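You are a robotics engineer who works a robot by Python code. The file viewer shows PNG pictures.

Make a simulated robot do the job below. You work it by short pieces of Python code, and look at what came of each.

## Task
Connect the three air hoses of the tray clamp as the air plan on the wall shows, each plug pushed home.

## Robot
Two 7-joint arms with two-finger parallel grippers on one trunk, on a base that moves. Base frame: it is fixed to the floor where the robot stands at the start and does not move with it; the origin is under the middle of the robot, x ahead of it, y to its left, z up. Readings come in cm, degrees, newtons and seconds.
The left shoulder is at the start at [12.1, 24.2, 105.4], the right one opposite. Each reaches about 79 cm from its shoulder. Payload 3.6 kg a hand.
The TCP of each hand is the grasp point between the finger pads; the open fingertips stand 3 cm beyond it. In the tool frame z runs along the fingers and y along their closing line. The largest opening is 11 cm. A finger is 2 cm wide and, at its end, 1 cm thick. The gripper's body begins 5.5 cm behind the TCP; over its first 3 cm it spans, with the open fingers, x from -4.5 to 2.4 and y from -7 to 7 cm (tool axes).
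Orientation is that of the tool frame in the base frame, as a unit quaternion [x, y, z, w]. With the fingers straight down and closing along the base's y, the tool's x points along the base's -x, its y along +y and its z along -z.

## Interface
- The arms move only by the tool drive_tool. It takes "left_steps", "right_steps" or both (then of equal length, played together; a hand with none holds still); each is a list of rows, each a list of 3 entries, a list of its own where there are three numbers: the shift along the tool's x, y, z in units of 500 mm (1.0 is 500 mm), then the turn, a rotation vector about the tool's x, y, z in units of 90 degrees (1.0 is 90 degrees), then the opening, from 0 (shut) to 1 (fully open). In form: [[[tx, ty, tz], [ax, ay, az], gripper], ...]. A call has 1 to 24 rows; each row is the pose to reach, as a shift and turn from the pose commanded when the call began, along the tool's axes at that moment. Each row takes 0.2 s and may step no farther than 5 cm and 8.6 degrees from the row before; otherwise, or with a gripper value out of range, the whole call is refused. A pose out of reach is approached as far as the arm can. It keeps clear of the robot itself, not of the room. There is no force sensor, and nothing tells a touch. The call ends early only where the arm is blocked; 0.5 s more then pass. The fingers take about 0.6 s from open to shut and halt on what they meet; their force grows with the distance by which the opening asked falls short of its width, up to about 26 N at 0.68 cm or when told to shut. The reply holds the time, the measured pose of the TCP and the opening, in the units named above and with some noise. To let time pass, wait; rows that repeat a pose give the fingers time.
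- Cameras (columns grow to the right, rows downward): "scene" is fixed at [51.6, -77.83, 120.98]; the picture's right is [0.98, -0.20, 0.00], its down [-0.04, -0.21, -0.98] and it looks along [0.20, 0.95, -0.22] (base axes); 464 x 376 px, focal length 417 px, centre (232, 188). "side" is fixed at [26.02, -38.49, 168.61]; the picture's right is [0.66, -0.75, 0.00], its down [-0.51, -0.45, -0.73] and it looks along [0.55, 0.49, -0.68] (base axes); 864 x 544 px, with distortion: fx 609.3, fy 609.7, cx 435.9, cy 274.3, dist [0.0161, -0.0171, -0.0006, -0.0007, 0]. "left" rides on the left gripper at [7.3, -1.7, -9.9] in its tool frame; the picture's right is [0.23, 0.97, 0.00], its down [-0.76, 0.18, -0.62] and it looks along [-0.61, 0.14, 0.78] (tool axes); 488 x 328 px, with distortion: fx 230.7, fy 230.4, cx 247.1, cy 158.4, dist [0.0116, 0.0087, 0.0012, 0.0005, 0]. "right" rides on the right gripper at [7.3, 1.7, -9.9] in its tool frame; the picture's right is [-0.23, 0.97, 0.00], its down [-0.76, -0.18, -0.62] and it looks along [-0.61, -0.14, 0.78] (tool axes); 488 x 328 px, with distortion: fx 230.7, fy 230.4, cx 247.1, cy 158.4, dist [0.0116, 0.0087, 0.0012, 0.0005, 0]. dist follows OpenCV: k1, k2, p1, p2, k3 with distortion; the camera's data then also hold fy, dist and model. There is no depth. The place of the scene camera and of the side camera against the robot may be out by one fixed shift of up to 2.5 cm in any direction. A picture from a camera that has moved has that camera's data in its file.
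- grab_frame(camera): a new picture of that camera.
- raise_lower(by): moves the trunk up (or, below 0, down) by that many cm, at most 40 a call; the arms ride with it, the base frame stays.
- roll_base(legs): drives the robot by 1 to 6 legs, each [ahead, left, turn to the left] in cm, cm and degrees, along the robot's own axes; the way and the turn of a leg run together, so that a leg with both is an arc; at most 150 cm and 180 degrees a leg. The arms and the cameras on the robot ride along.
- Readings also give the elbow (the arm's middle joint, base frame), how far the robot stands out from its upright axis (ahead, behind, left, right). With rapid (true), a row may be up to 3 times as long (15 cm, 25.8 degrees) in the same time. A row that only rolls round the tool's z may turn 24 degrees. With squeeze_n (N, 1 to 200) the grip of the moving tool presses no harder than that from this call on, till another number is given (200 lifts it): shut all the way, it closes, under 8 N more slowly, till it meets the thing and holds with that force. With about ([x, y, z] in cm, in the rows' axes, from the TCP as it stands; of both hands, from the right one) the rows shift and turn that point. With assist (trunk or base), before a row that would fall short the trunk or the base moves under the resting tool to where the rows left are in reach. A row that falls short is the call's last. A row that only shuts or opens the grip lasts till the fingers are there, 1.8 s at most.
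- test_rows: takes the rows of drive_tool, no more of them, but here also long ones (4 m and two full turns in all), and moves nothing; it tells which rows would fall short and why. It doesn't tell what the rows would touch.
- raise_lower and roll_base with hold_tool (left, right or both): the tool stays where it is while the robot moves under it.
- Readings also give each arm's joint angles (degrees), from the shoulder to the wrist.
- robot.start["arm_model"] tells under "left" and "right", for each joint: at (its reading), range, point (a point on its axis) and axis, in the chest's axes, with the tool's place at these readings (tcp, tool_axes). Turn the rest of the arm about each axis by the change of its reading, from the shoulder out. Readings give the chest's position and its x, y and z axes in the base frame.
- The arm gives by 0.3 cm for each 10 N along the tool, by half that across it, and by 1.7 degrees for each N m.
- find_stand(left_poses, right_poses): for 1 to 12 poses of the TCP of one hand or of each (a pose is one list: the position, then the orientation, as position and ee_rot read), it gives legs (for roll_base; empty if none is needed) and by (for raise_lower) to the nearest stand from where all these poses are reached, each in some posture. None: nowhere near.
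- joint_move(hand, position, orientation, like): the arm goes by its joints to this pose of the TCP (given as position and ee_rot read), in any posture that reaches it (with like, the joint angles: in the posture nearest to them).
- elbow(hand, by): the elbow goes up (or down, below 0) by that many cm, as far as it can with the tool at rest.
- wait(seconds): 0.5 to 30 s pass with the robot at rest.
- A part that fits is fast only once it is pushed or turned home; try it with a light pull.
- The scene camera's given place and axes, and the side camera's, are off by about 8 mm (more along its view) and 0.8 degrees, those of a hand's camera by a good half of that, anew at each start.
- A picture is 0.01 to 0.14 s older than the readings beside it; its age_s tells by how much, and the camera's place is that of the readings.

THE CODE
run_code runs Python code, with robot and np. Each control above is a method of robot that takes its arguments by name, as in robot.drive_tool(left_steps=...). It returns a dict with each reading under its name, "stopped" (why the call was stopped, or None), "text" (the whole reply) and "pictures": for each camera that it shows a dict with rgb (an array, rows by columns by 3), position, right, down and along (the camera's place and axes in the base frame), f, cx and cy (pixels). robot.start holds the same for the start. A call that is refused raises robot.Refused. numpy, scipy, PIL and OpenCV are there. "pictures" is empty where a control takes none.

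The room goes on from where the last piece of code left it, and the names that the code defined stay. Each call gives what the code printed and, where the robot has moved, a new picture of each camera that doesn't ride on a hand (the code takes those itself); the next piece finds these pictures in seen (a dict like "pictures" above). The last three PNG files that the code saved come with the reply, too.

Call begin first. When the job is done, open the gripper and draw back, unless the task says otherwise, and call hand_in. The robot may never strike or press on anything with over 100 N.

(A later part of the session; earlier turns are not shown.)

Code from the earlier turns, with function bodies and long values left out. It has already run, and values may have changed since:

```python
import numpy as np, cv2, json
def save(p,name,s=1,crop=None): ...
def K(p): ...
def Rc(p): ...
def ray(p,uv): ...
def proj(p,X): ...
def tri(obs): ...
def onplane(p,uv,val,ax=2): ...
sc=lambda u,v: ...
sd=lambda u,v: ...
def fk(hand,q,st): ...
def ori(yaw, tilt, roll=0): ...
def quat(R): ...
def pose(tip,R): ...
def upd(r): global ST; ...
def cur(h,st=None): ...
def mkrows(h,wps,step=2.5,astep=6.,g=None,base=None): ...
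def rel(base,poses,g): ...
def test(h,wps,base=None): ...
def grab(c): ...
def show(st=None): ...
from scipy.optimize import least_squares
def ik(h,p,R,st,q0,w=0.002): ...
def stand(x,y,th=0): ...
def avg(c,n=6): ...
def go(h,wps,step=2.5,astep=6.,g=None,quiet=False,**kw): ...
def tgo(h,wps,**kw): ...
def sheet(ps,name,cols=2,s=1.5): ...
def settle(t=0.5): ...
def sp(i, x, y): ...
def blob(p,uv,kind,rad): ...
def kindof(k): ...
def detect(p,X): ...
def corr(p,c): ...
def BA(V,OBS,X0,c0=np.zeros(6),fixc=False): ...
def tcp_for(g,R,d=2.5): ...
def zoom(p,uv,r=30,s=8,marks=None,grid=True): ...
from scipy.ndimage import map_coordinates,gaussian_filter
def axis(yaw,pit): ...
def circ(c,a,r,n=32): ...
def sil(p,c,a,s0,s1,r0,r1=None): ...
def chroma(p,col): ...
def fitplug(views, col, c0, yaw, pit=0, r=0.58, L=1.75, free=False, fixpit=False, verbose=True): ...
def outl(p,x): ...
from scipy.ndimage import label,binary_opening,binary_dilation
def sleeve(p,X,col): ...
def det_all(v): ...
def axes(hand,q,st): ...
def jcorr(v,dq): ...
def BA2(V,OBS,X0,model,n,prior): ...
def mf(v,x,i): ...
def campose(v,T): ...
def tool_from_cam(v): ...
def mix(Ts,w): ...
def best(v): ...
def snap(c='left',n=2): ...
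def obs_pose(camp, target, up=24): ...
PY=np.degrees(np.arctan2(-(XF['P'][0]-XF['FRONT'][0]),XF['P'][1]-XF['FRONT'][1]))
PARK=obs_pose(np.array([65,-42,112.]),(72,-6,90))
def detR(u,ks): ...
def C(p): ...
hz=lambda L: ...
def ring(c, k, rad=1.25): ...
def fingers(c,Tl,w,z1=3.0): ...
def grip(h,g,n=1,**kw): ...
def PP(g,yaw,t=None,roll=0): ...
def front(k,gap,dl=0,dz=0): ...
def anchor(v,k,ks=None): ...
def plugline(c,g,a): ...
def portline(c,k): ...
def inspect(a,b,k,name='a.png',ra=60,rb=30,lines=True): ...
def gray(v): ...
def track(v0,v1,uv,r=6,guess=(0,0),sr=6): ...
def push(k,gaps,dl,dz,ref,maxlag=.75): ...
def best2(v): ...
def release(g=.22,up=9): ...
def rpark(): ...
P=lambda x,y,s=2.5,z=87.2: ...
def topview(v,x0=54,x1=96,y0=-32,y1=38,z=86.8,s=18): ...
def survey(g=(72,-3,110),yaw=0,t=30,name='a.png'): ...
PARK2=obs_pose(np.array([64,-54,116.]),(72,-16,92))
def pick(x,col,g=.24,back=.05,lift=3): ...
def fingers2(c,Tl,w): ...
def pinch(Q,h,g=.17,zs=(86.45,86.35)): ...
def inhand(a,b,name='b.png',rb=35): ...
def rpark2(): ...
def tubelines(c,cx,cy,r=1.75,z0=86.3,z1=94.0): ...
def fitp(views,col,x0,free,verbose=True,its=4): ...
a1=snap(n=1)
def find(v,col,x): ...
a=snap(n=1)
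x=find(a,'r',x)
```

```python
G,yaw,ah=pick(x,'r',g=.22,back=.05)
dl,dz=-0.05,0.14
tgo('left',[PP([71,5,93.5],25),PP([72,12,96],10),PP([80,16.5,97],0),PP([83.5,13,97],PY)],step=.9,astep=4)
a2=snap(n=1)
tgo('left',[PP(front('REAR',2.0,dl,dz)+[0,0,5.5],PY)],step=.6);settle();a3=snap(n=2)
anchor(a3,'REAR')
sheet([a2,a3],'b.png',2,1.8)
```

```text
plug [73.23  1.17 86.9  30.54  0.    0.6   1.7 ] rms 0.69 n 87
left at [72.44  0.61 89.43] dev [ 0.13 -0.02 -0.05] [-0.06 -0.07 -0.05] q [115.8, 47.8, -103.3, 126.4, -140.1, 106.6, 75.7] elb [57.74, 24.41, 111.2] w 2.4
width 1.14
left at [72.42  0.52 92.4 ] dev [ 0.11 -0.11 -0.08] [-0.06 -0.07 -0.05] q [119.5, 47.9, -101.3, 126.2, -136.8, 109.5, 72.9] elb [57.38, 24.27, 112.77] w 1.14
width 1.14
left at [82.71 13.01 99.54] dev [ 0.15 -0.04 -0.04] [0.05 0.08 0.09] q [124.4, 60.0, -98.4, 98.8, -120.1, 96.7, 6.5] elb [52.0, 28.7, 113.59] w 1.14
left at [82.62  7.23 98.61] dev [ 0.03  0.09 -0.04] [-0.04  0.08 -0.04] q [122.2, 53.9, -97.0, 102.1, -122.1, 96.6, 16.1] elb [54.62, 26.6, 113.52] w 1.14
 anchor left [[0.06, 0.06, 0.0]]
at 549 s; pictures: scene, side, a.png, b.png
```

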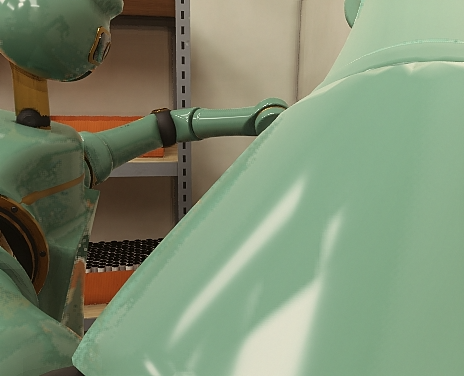

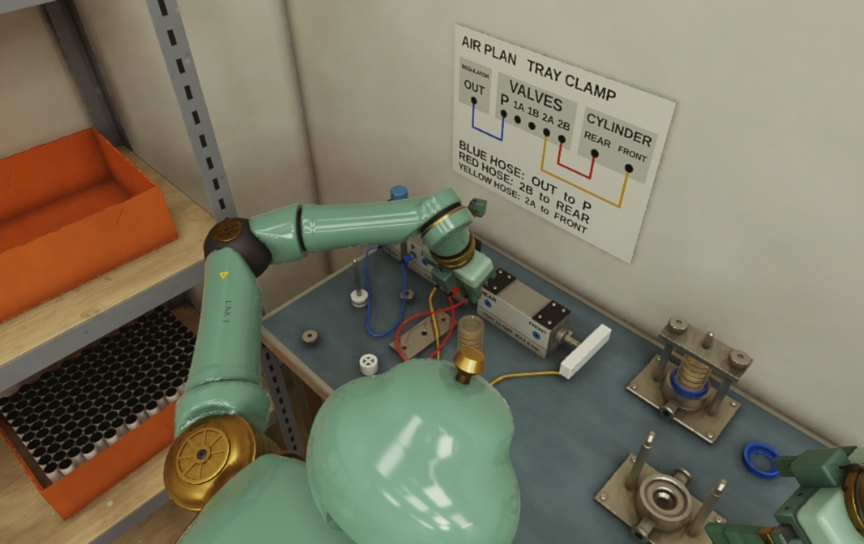

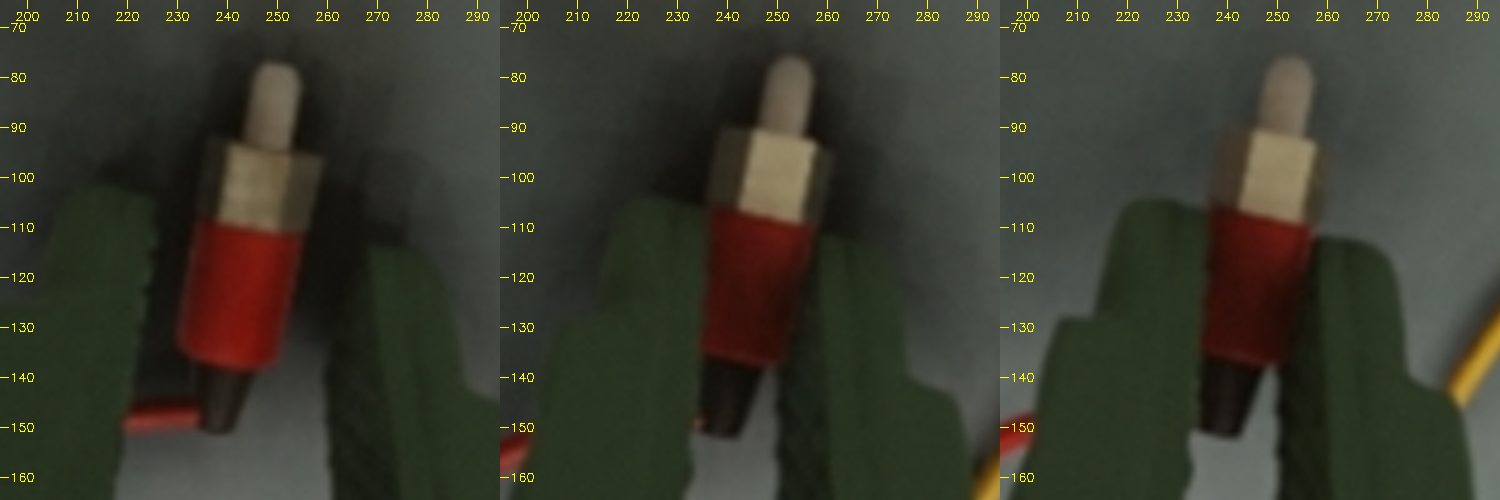

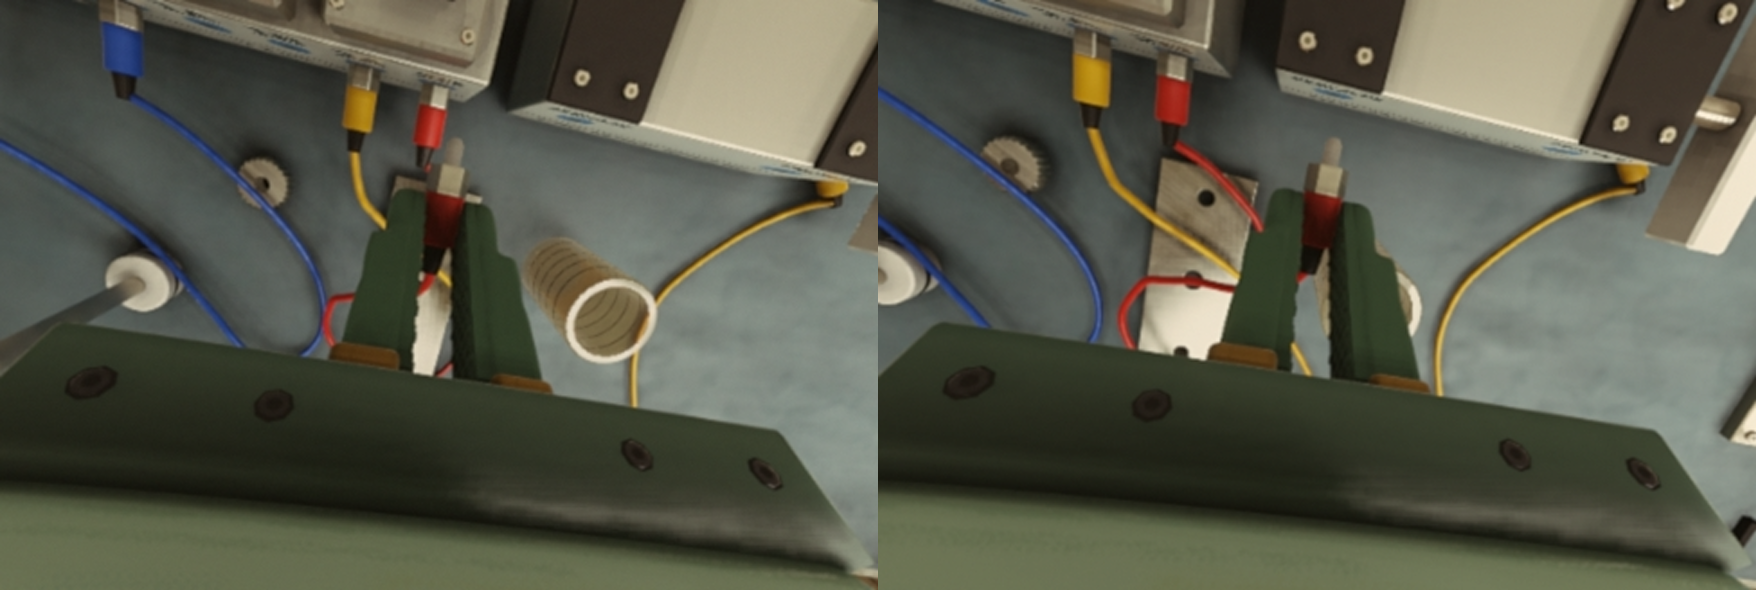

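```python
tgo('right',[PARK,obs_pose(np.array([74,-26,106.]),(84,5,94),up=18),obs_pose(np.array([81,-19,102.5]),(85,7,96),up=16)]);settle()
a4=snap(n=2);b4=snap('right',3)
inhand(a4,b4,rb=30);sheet([a4,b4['rgb'][::-1,::-1]],'c.png',2,1.8)
```

```text
right at [ 84.63  -7.09 103.84] dev [ 0.1   0.08 -0.07] [-0.1   0.21  0.14] q [99.3, 7.8, -69.1, 72.3, 116.0, -59.4, -8.4] elb [66.66, -46.62, 105.34] w 10.99
at 554 s; pictures: scene, side, b.png, c.png
```

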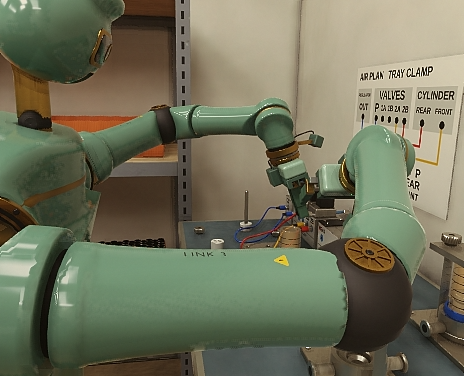

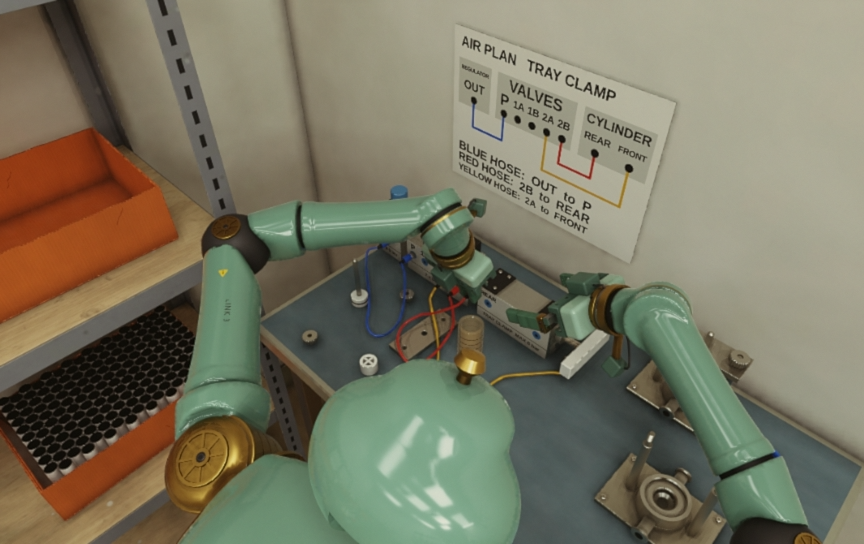

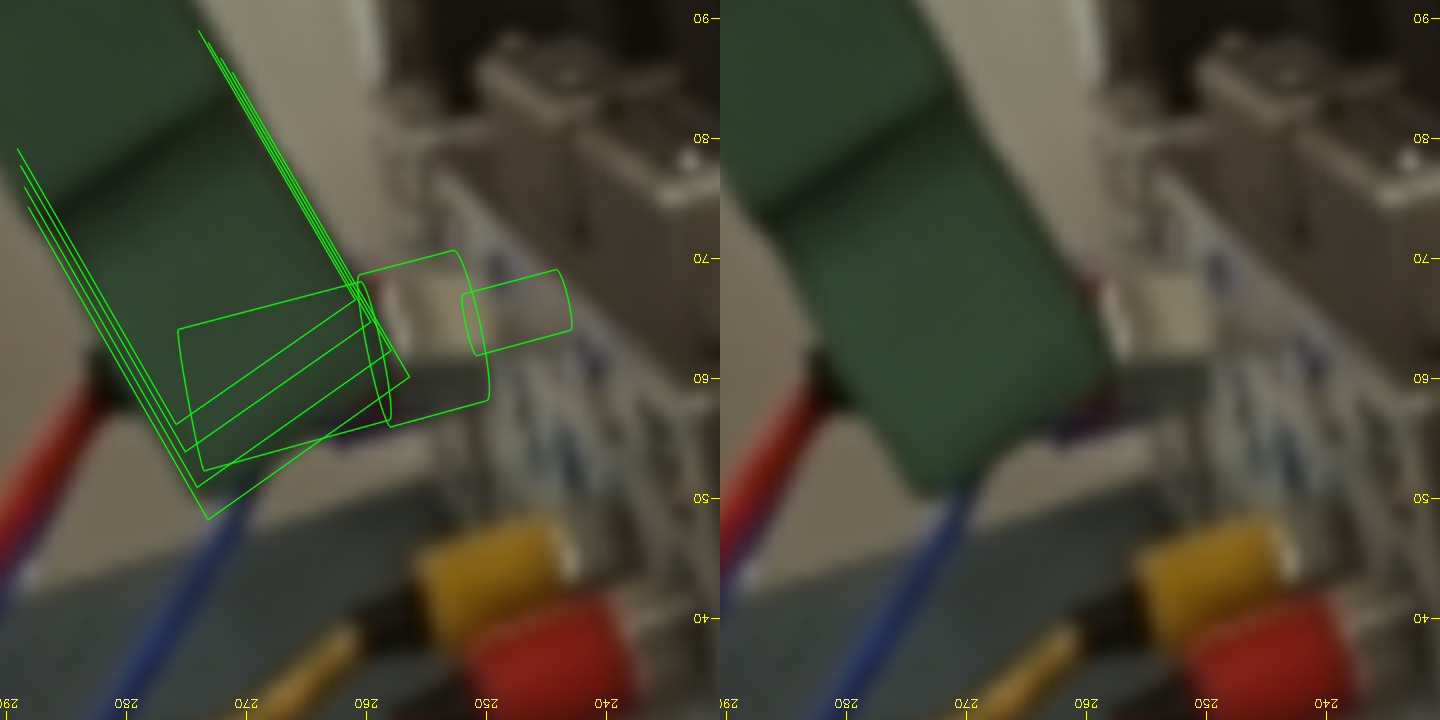

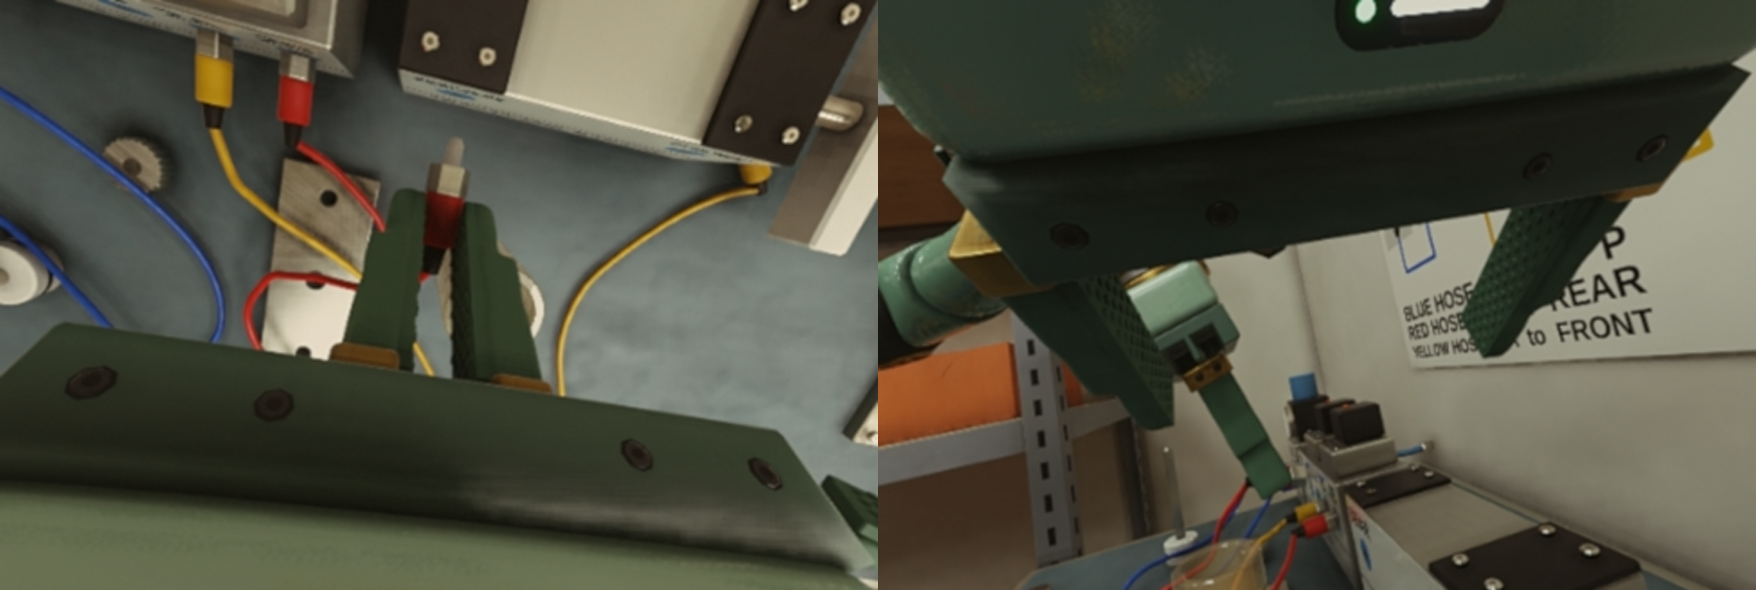

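```python
tgo('right',[obs_pose(np.array([74,-26,107.]),(84,5,94),up=18),PARK])
tgo('left',[PP([83,12,97],0),PP([76,10,97],5),PP([72,4,94],15),PP([71,0,90],20)],step=.9,astep=4);settle()
a=snap(n=1);b=snap('right',1);sheet([a,b['rgb'][::-1,::-1]],'a.png',2,1.8)
```

```text
right at [ 69.05 -30.73 107.96] dev [ 0.16  0.13 -0.14] [ 0.02 -0.08 -0.08] q [120.7, 49.8, -76.7, 118.9, 139.6, -84.9, 19.3] elb [56.77, -66.93, 114.38] w 10.99
left at [70.21 -0.39 92.63] dev [ 0.09 -0.07  0.05] [ 0.11 -0.09  0.01] q [119.2, 49.6, -101.2, 131.8, -136.5, 106.4, 68.4] elb [56.61, 25.13, 113.04] w 1.14
at 564 s; pictures: scene, side, a.png
```

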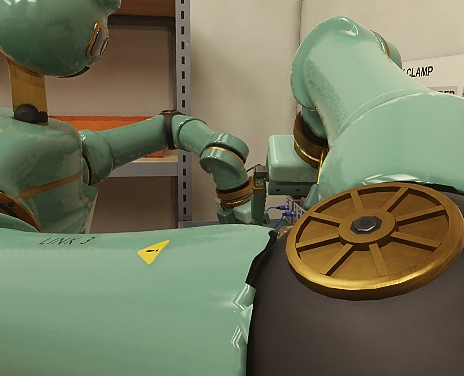

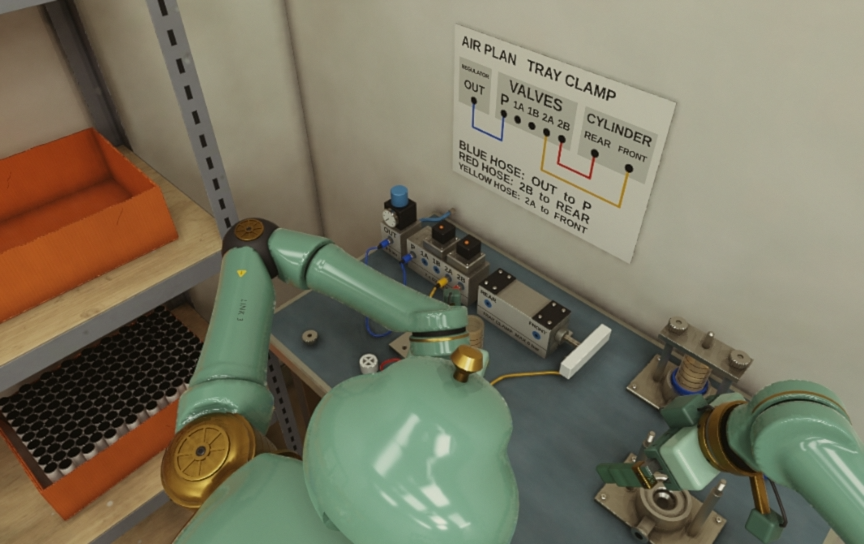

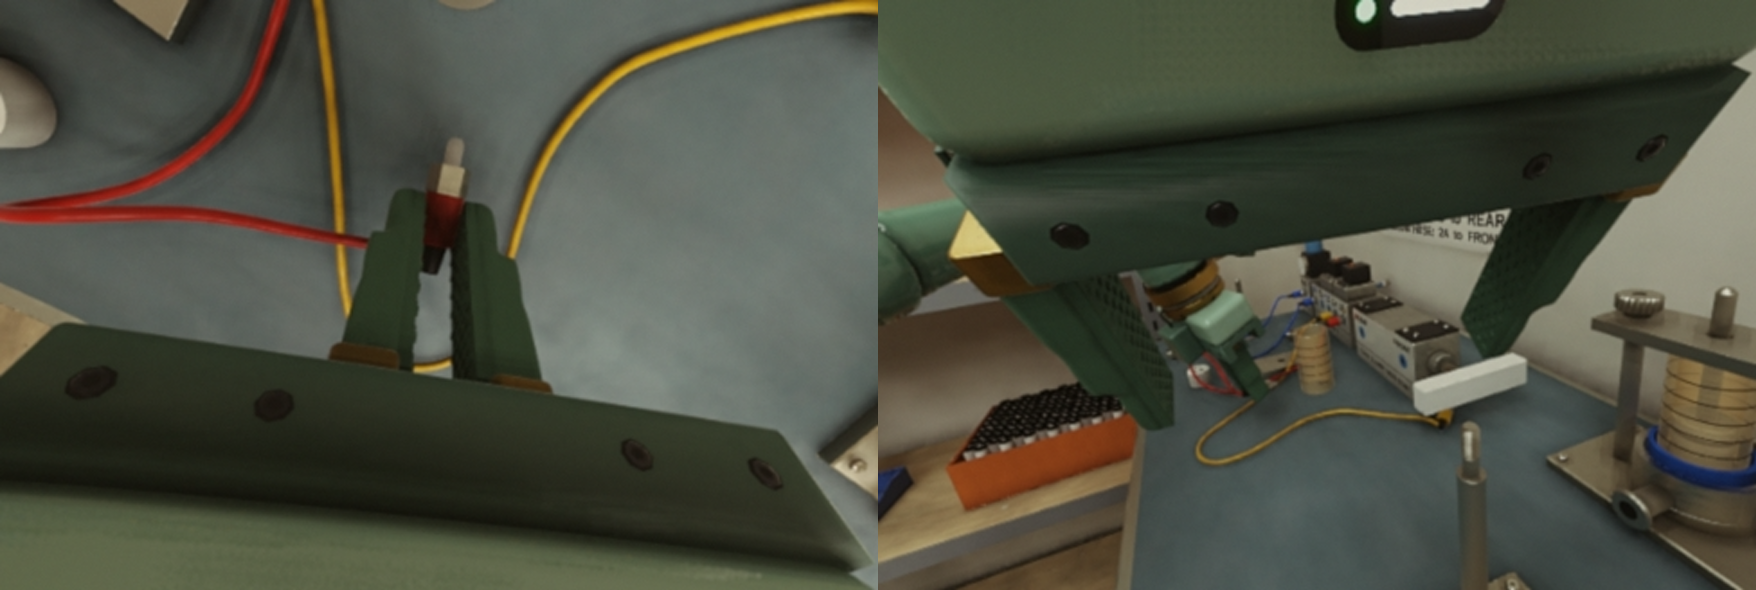

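```python
G=np.array([71,0.2,86.9])
go('left',[PP(G+[0,0,.6],20),PP(G,20)],step=.5);print(grip('left',.16));settle(1.0)
a=snap(n=1);b=snap('right',1);settle(1.0);a1=snap(n=1)
sheet([zoom(a,(245,115),60,6),zoom(a1,(245,115),60,6)],'a.png',2,1);save(b['rgb'][::-1,::-1],'b.png',4,(120,130,330,280))
```

```text
left at [70.23 -0.16 89.37] dev [ 0.11 -0.04 -0.11] [0.09 0.02 0.01] q [114.8, 49.8, -103.4, 132.1, -141.0, 103.7, 70.9] elb [56.77, 25.13, 111.51] w 1.14
1.72
at 569 s; pictures: scene, side, a.png, b.png
```

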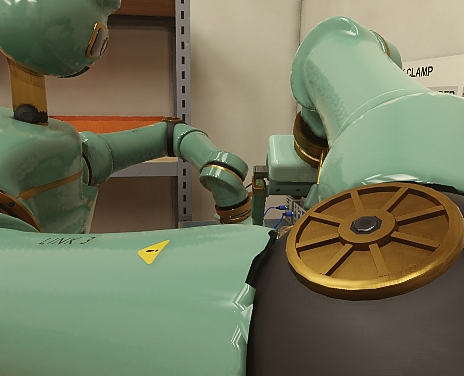

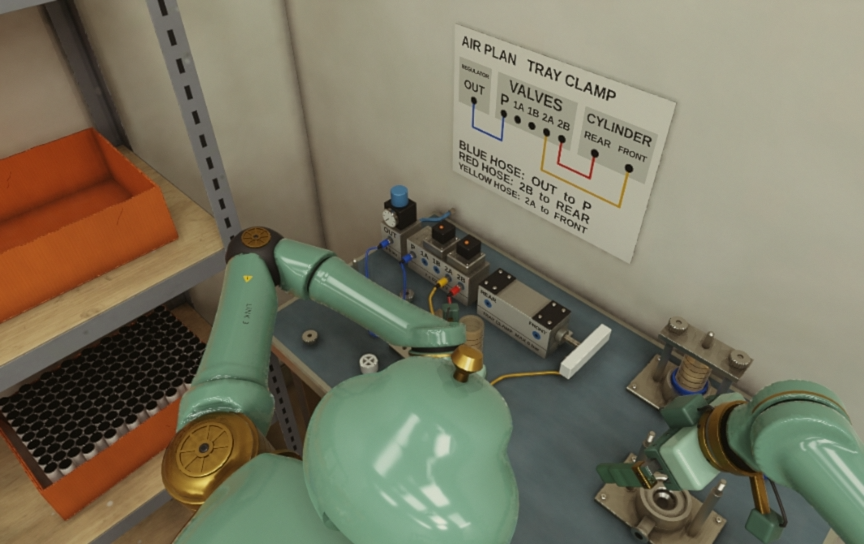

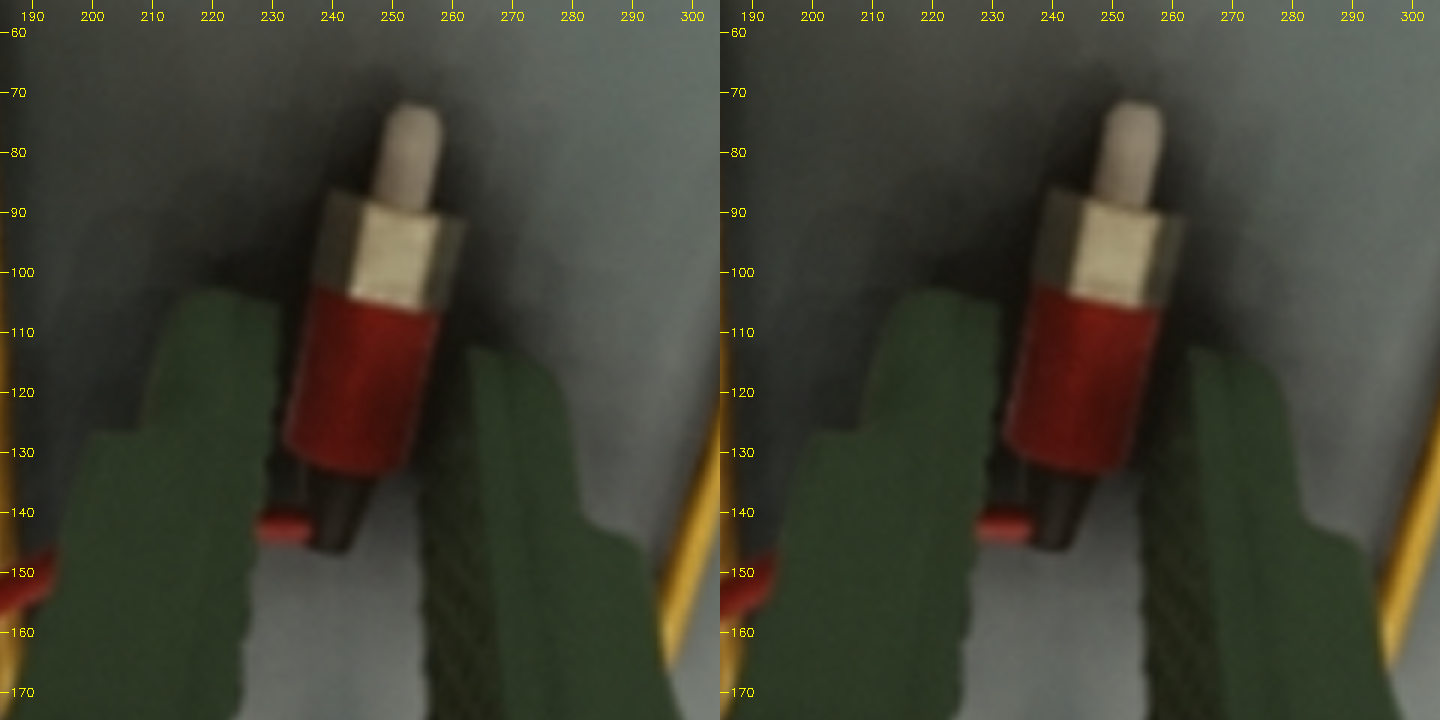

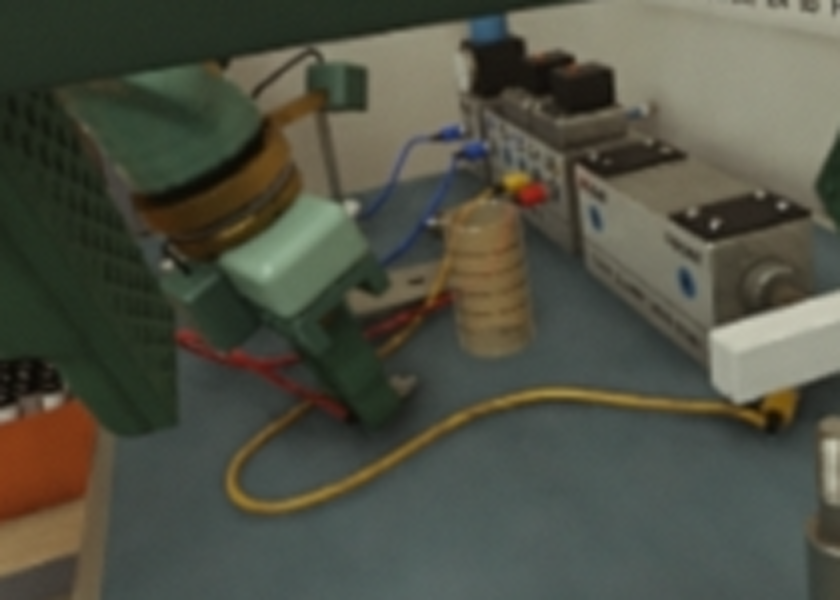

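```python
G=G+axis(20,0)*.3
go('left',PP(G,20),step=.2);settle();a0=snap(n=1)
print(grip('left',0,squeeze_n=8));print(grip('left',0,n=3,squeeze_n=200));a1=snap(n=1)
go('left',[PP(G+[0,0,3],20),PP([71,3,93],PY)],step=1);a2=snap(n=1)
sheet([zoom(v,(245,115),50,5) for v in (a0,a1,a2)],'a.png',3,1)
tgo('right',[obs_pose(np.array([70,-22,103.]),(72,3,93),up=16)]);settle()
a4=snap(n=1);b4=snap('right',3);inhand(a4,b4,rb=30);sheet([a4,b4['rgb'][::-1,::-1]],'c.png',2,1.8)
```

```text
left at [70.44 -0.02 89.35] dev [ 0.04 -0.   -0.13] [ 0.    0.   -0.12] q [114.7, 49.9, -103.3, 131.4, -140.8, 103.4, 70.2] elb [56.35, 25.2, 111.72] w 1.72
1.25
1.16
left at [70.07  2.91 95.51] dev [ 0.01 -0.14 -0.07] [-0.07 -0.05  0.07] q [122.6, 61.9, -98.8, 133.3, -127.7, 98.6, 38.8] elb [50.99, 29.37, 112.95] w 1.16
right at [ 72.68  -9.59 102.77] dev [0.01 0.28 0.04] [-0.11  0.08 -0.18] q [103.9, 18.7, -77.3, 102.5, 108.8, -58.7, 14.4] elb [65.56, -52.49, 108.51] w 10.99
at 577 s; pictures: scene, side, a.png, b.png, c.png
```

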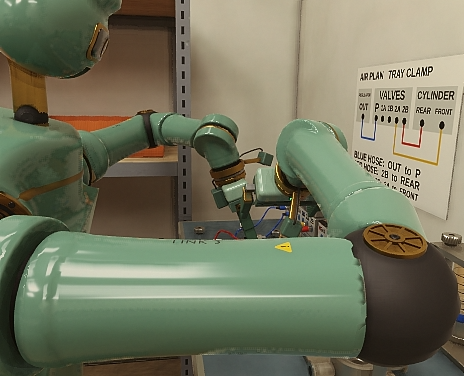

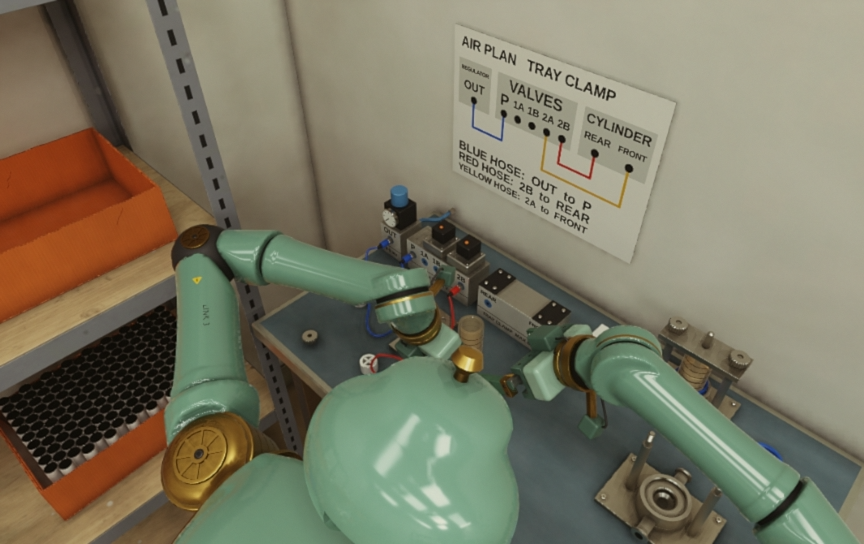

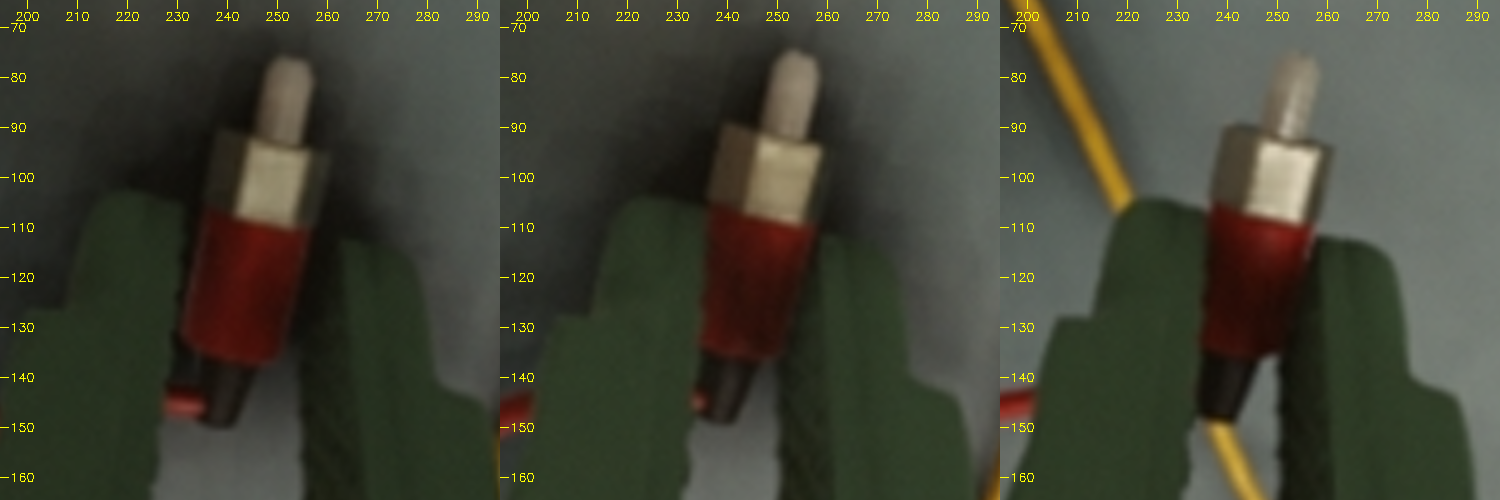

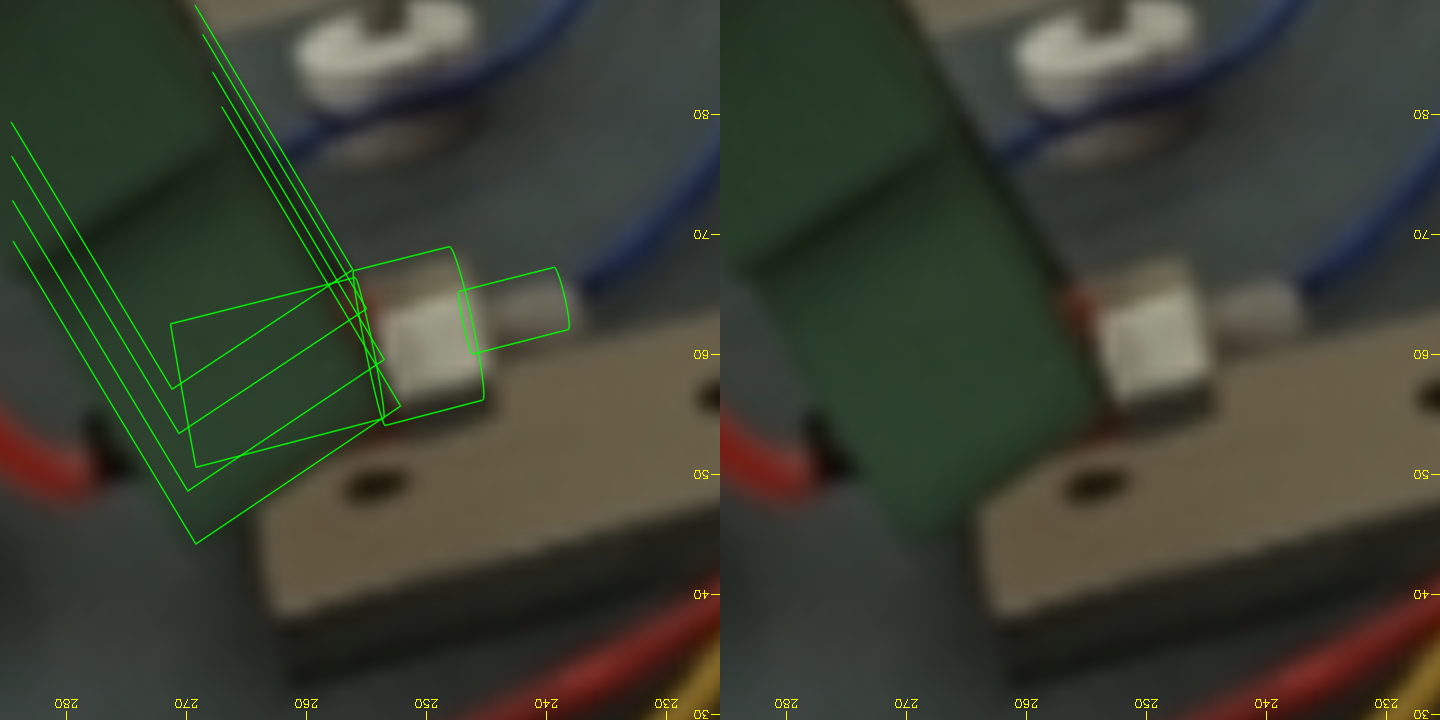

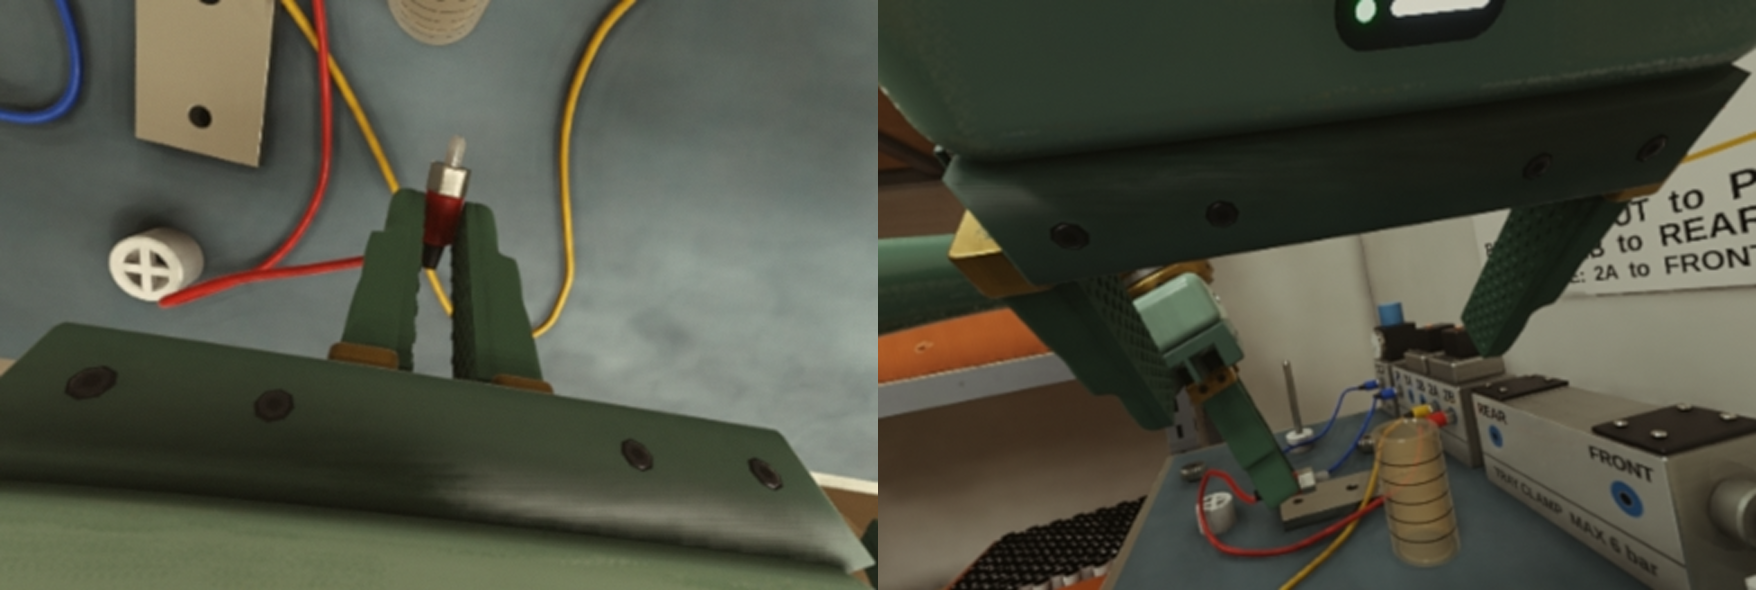

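```python
import inspect as _I
print(PARK,PARK2)
tgo('right',[obs_pose(np.array([68,-28,109.]),(78,0,90)),PARK])
```

```text
(array([ 68.89, -30.86, 108.1 ]), array([[-0.16, -0.98,  0.11],
       [-0.8 ,  0.19,  0.56],
       [-0.57,  0.  , -0.82]])) (array([ 68.05, -42.98, 111.94]), array([[-0.17, -0.98,  0.12],
       [-0.81,  0.21,  0.55],
       [-0.56,  0.  , -0.83]]))
right at [ 68.69 -30.93 107.98] dev [-0.2  -0.07 -0.12] [ 0.03  0.08 -0.04] q [119.5, 50.3, -76.7, 119.6, 138.9, -84.5, 19.2] elb [56.43, -67.26, 114.74] w 10.99
at 580 s; pictures: scene, side
```

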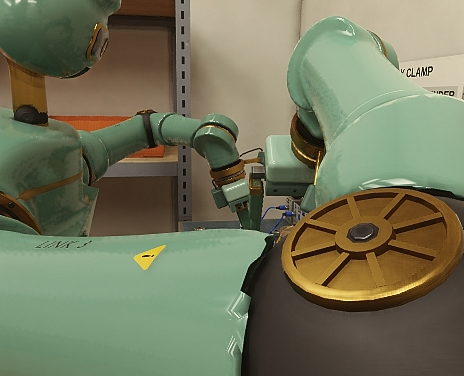

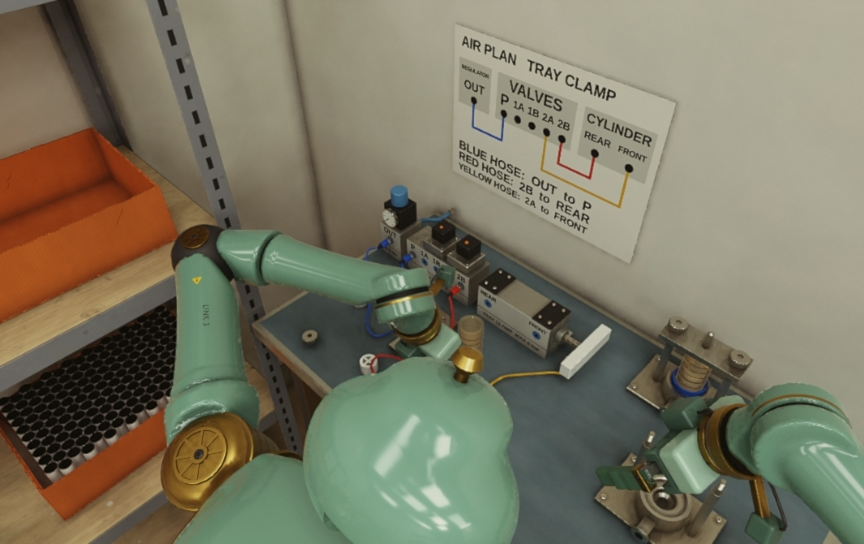

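```python
print(front('REAR',2.0,-.06,.14), front('REAR',0.8,-.06,.14), front('REAR',-.8,-.06,.14))
go('left',[PP(np.array([71,3,96.]),PY),PP(np.array([72,11,97.]),10)])
a=snap('left');b=snap('right')
save(C(a) if False else a,'a.png',2)
save(b,'b.png',2)
```

```text
[83.53  7.08 90.57] [84.73  7.02 90.57] [86.33  6.93 90.57]
left at [71.2  10.81 99.5 ] dev [ 0.13 -0.03 -0.08] [0.32 0.03 0.08] q [128.8, 70.7, -97.9, 127.2, -127.8, 108.3, 30.9] elb [46.42, 31.84, 113.08] w 1.16
at 581 s; pictures: scene, side, a.png, b.png
```

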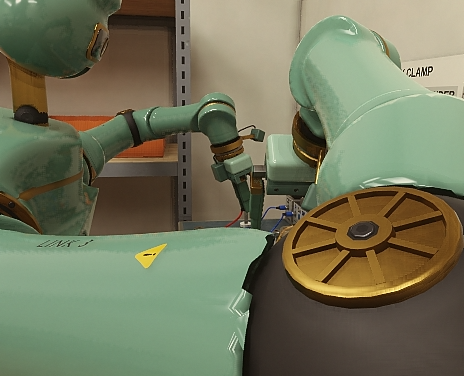

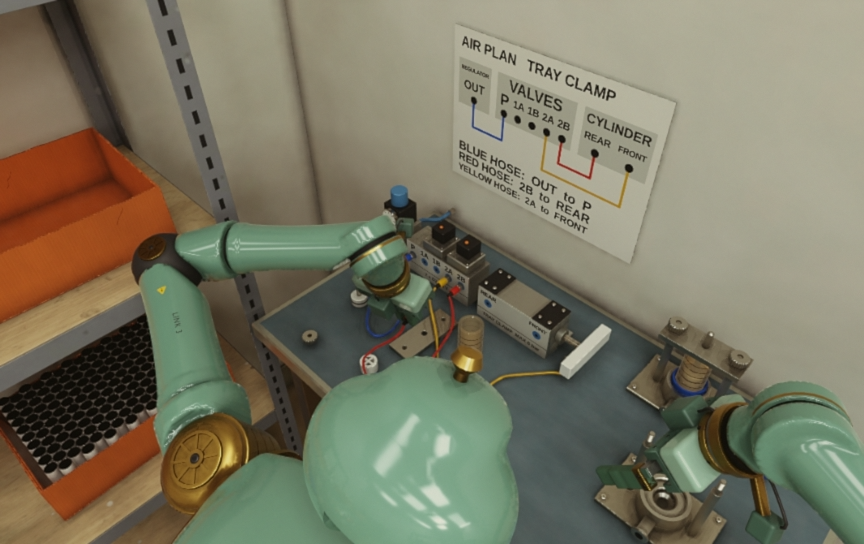

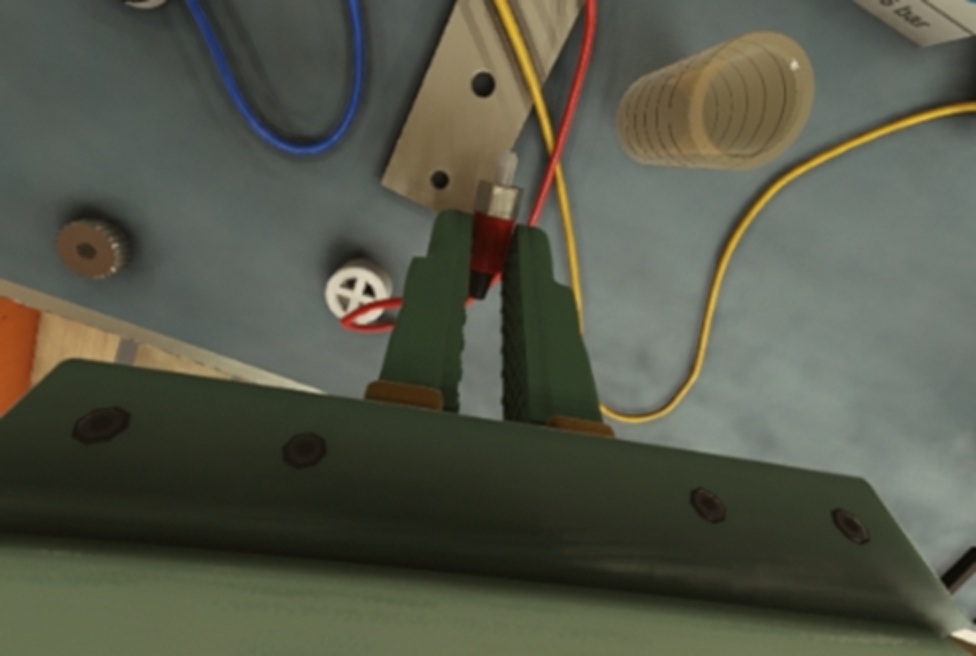

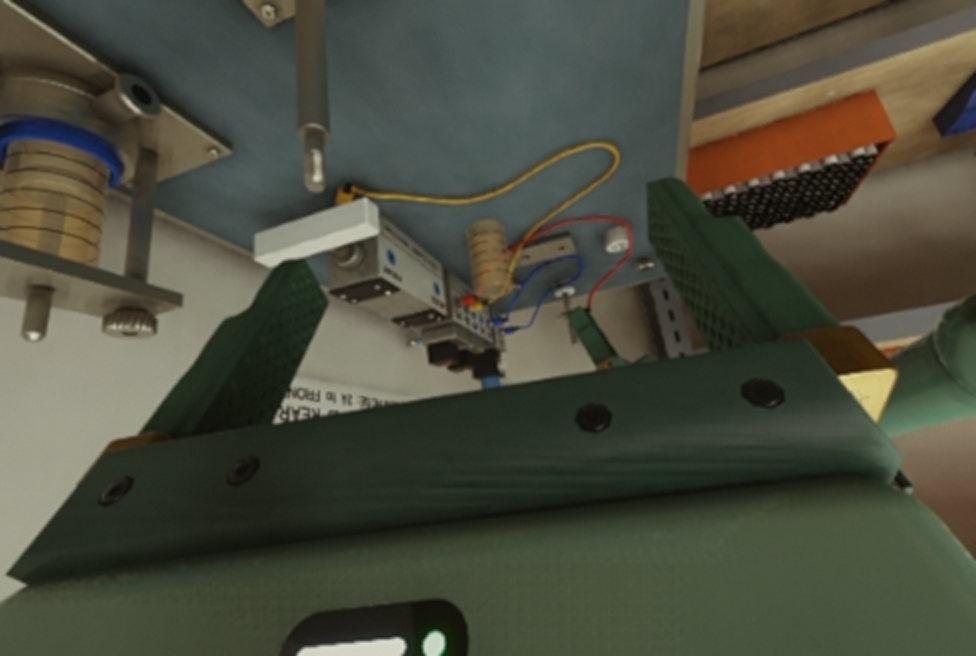

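```python
go('left',[PP(np.array([75,13.5,98.5]),5)])
a=snap('left');b=snap('right')
s=robot.grab_frame(camera='side')['pictures']['side']
from PIL import Image
def crop(p,box,s):
    im=Image.fromarray(np.asarray(p['rgb']).astype(np.uint8)).crop(box)
    return im.resize((int(im.width*s),int(im.height*s)),Image.BICUBIC)
save(a,'a.png',2)
crop(b,(200,50,360,190),6).rotate(180).save('b.png')
crop(s,(320,260,520,400),5).save('c.png')
```

```text
left at [ 73.96  13.4  101.1 ] dev [-0.1  -0.02  0.02] [ 0.18  0.06 -0.08] q [129.6, 71.1, -97.6, 118.6, -125.1, 106.8, 17.8] elb [46.72, 31.8, 113.19] w 1.16
at 582 s; pictures: scene, side, a.png, b.png, c.png
```

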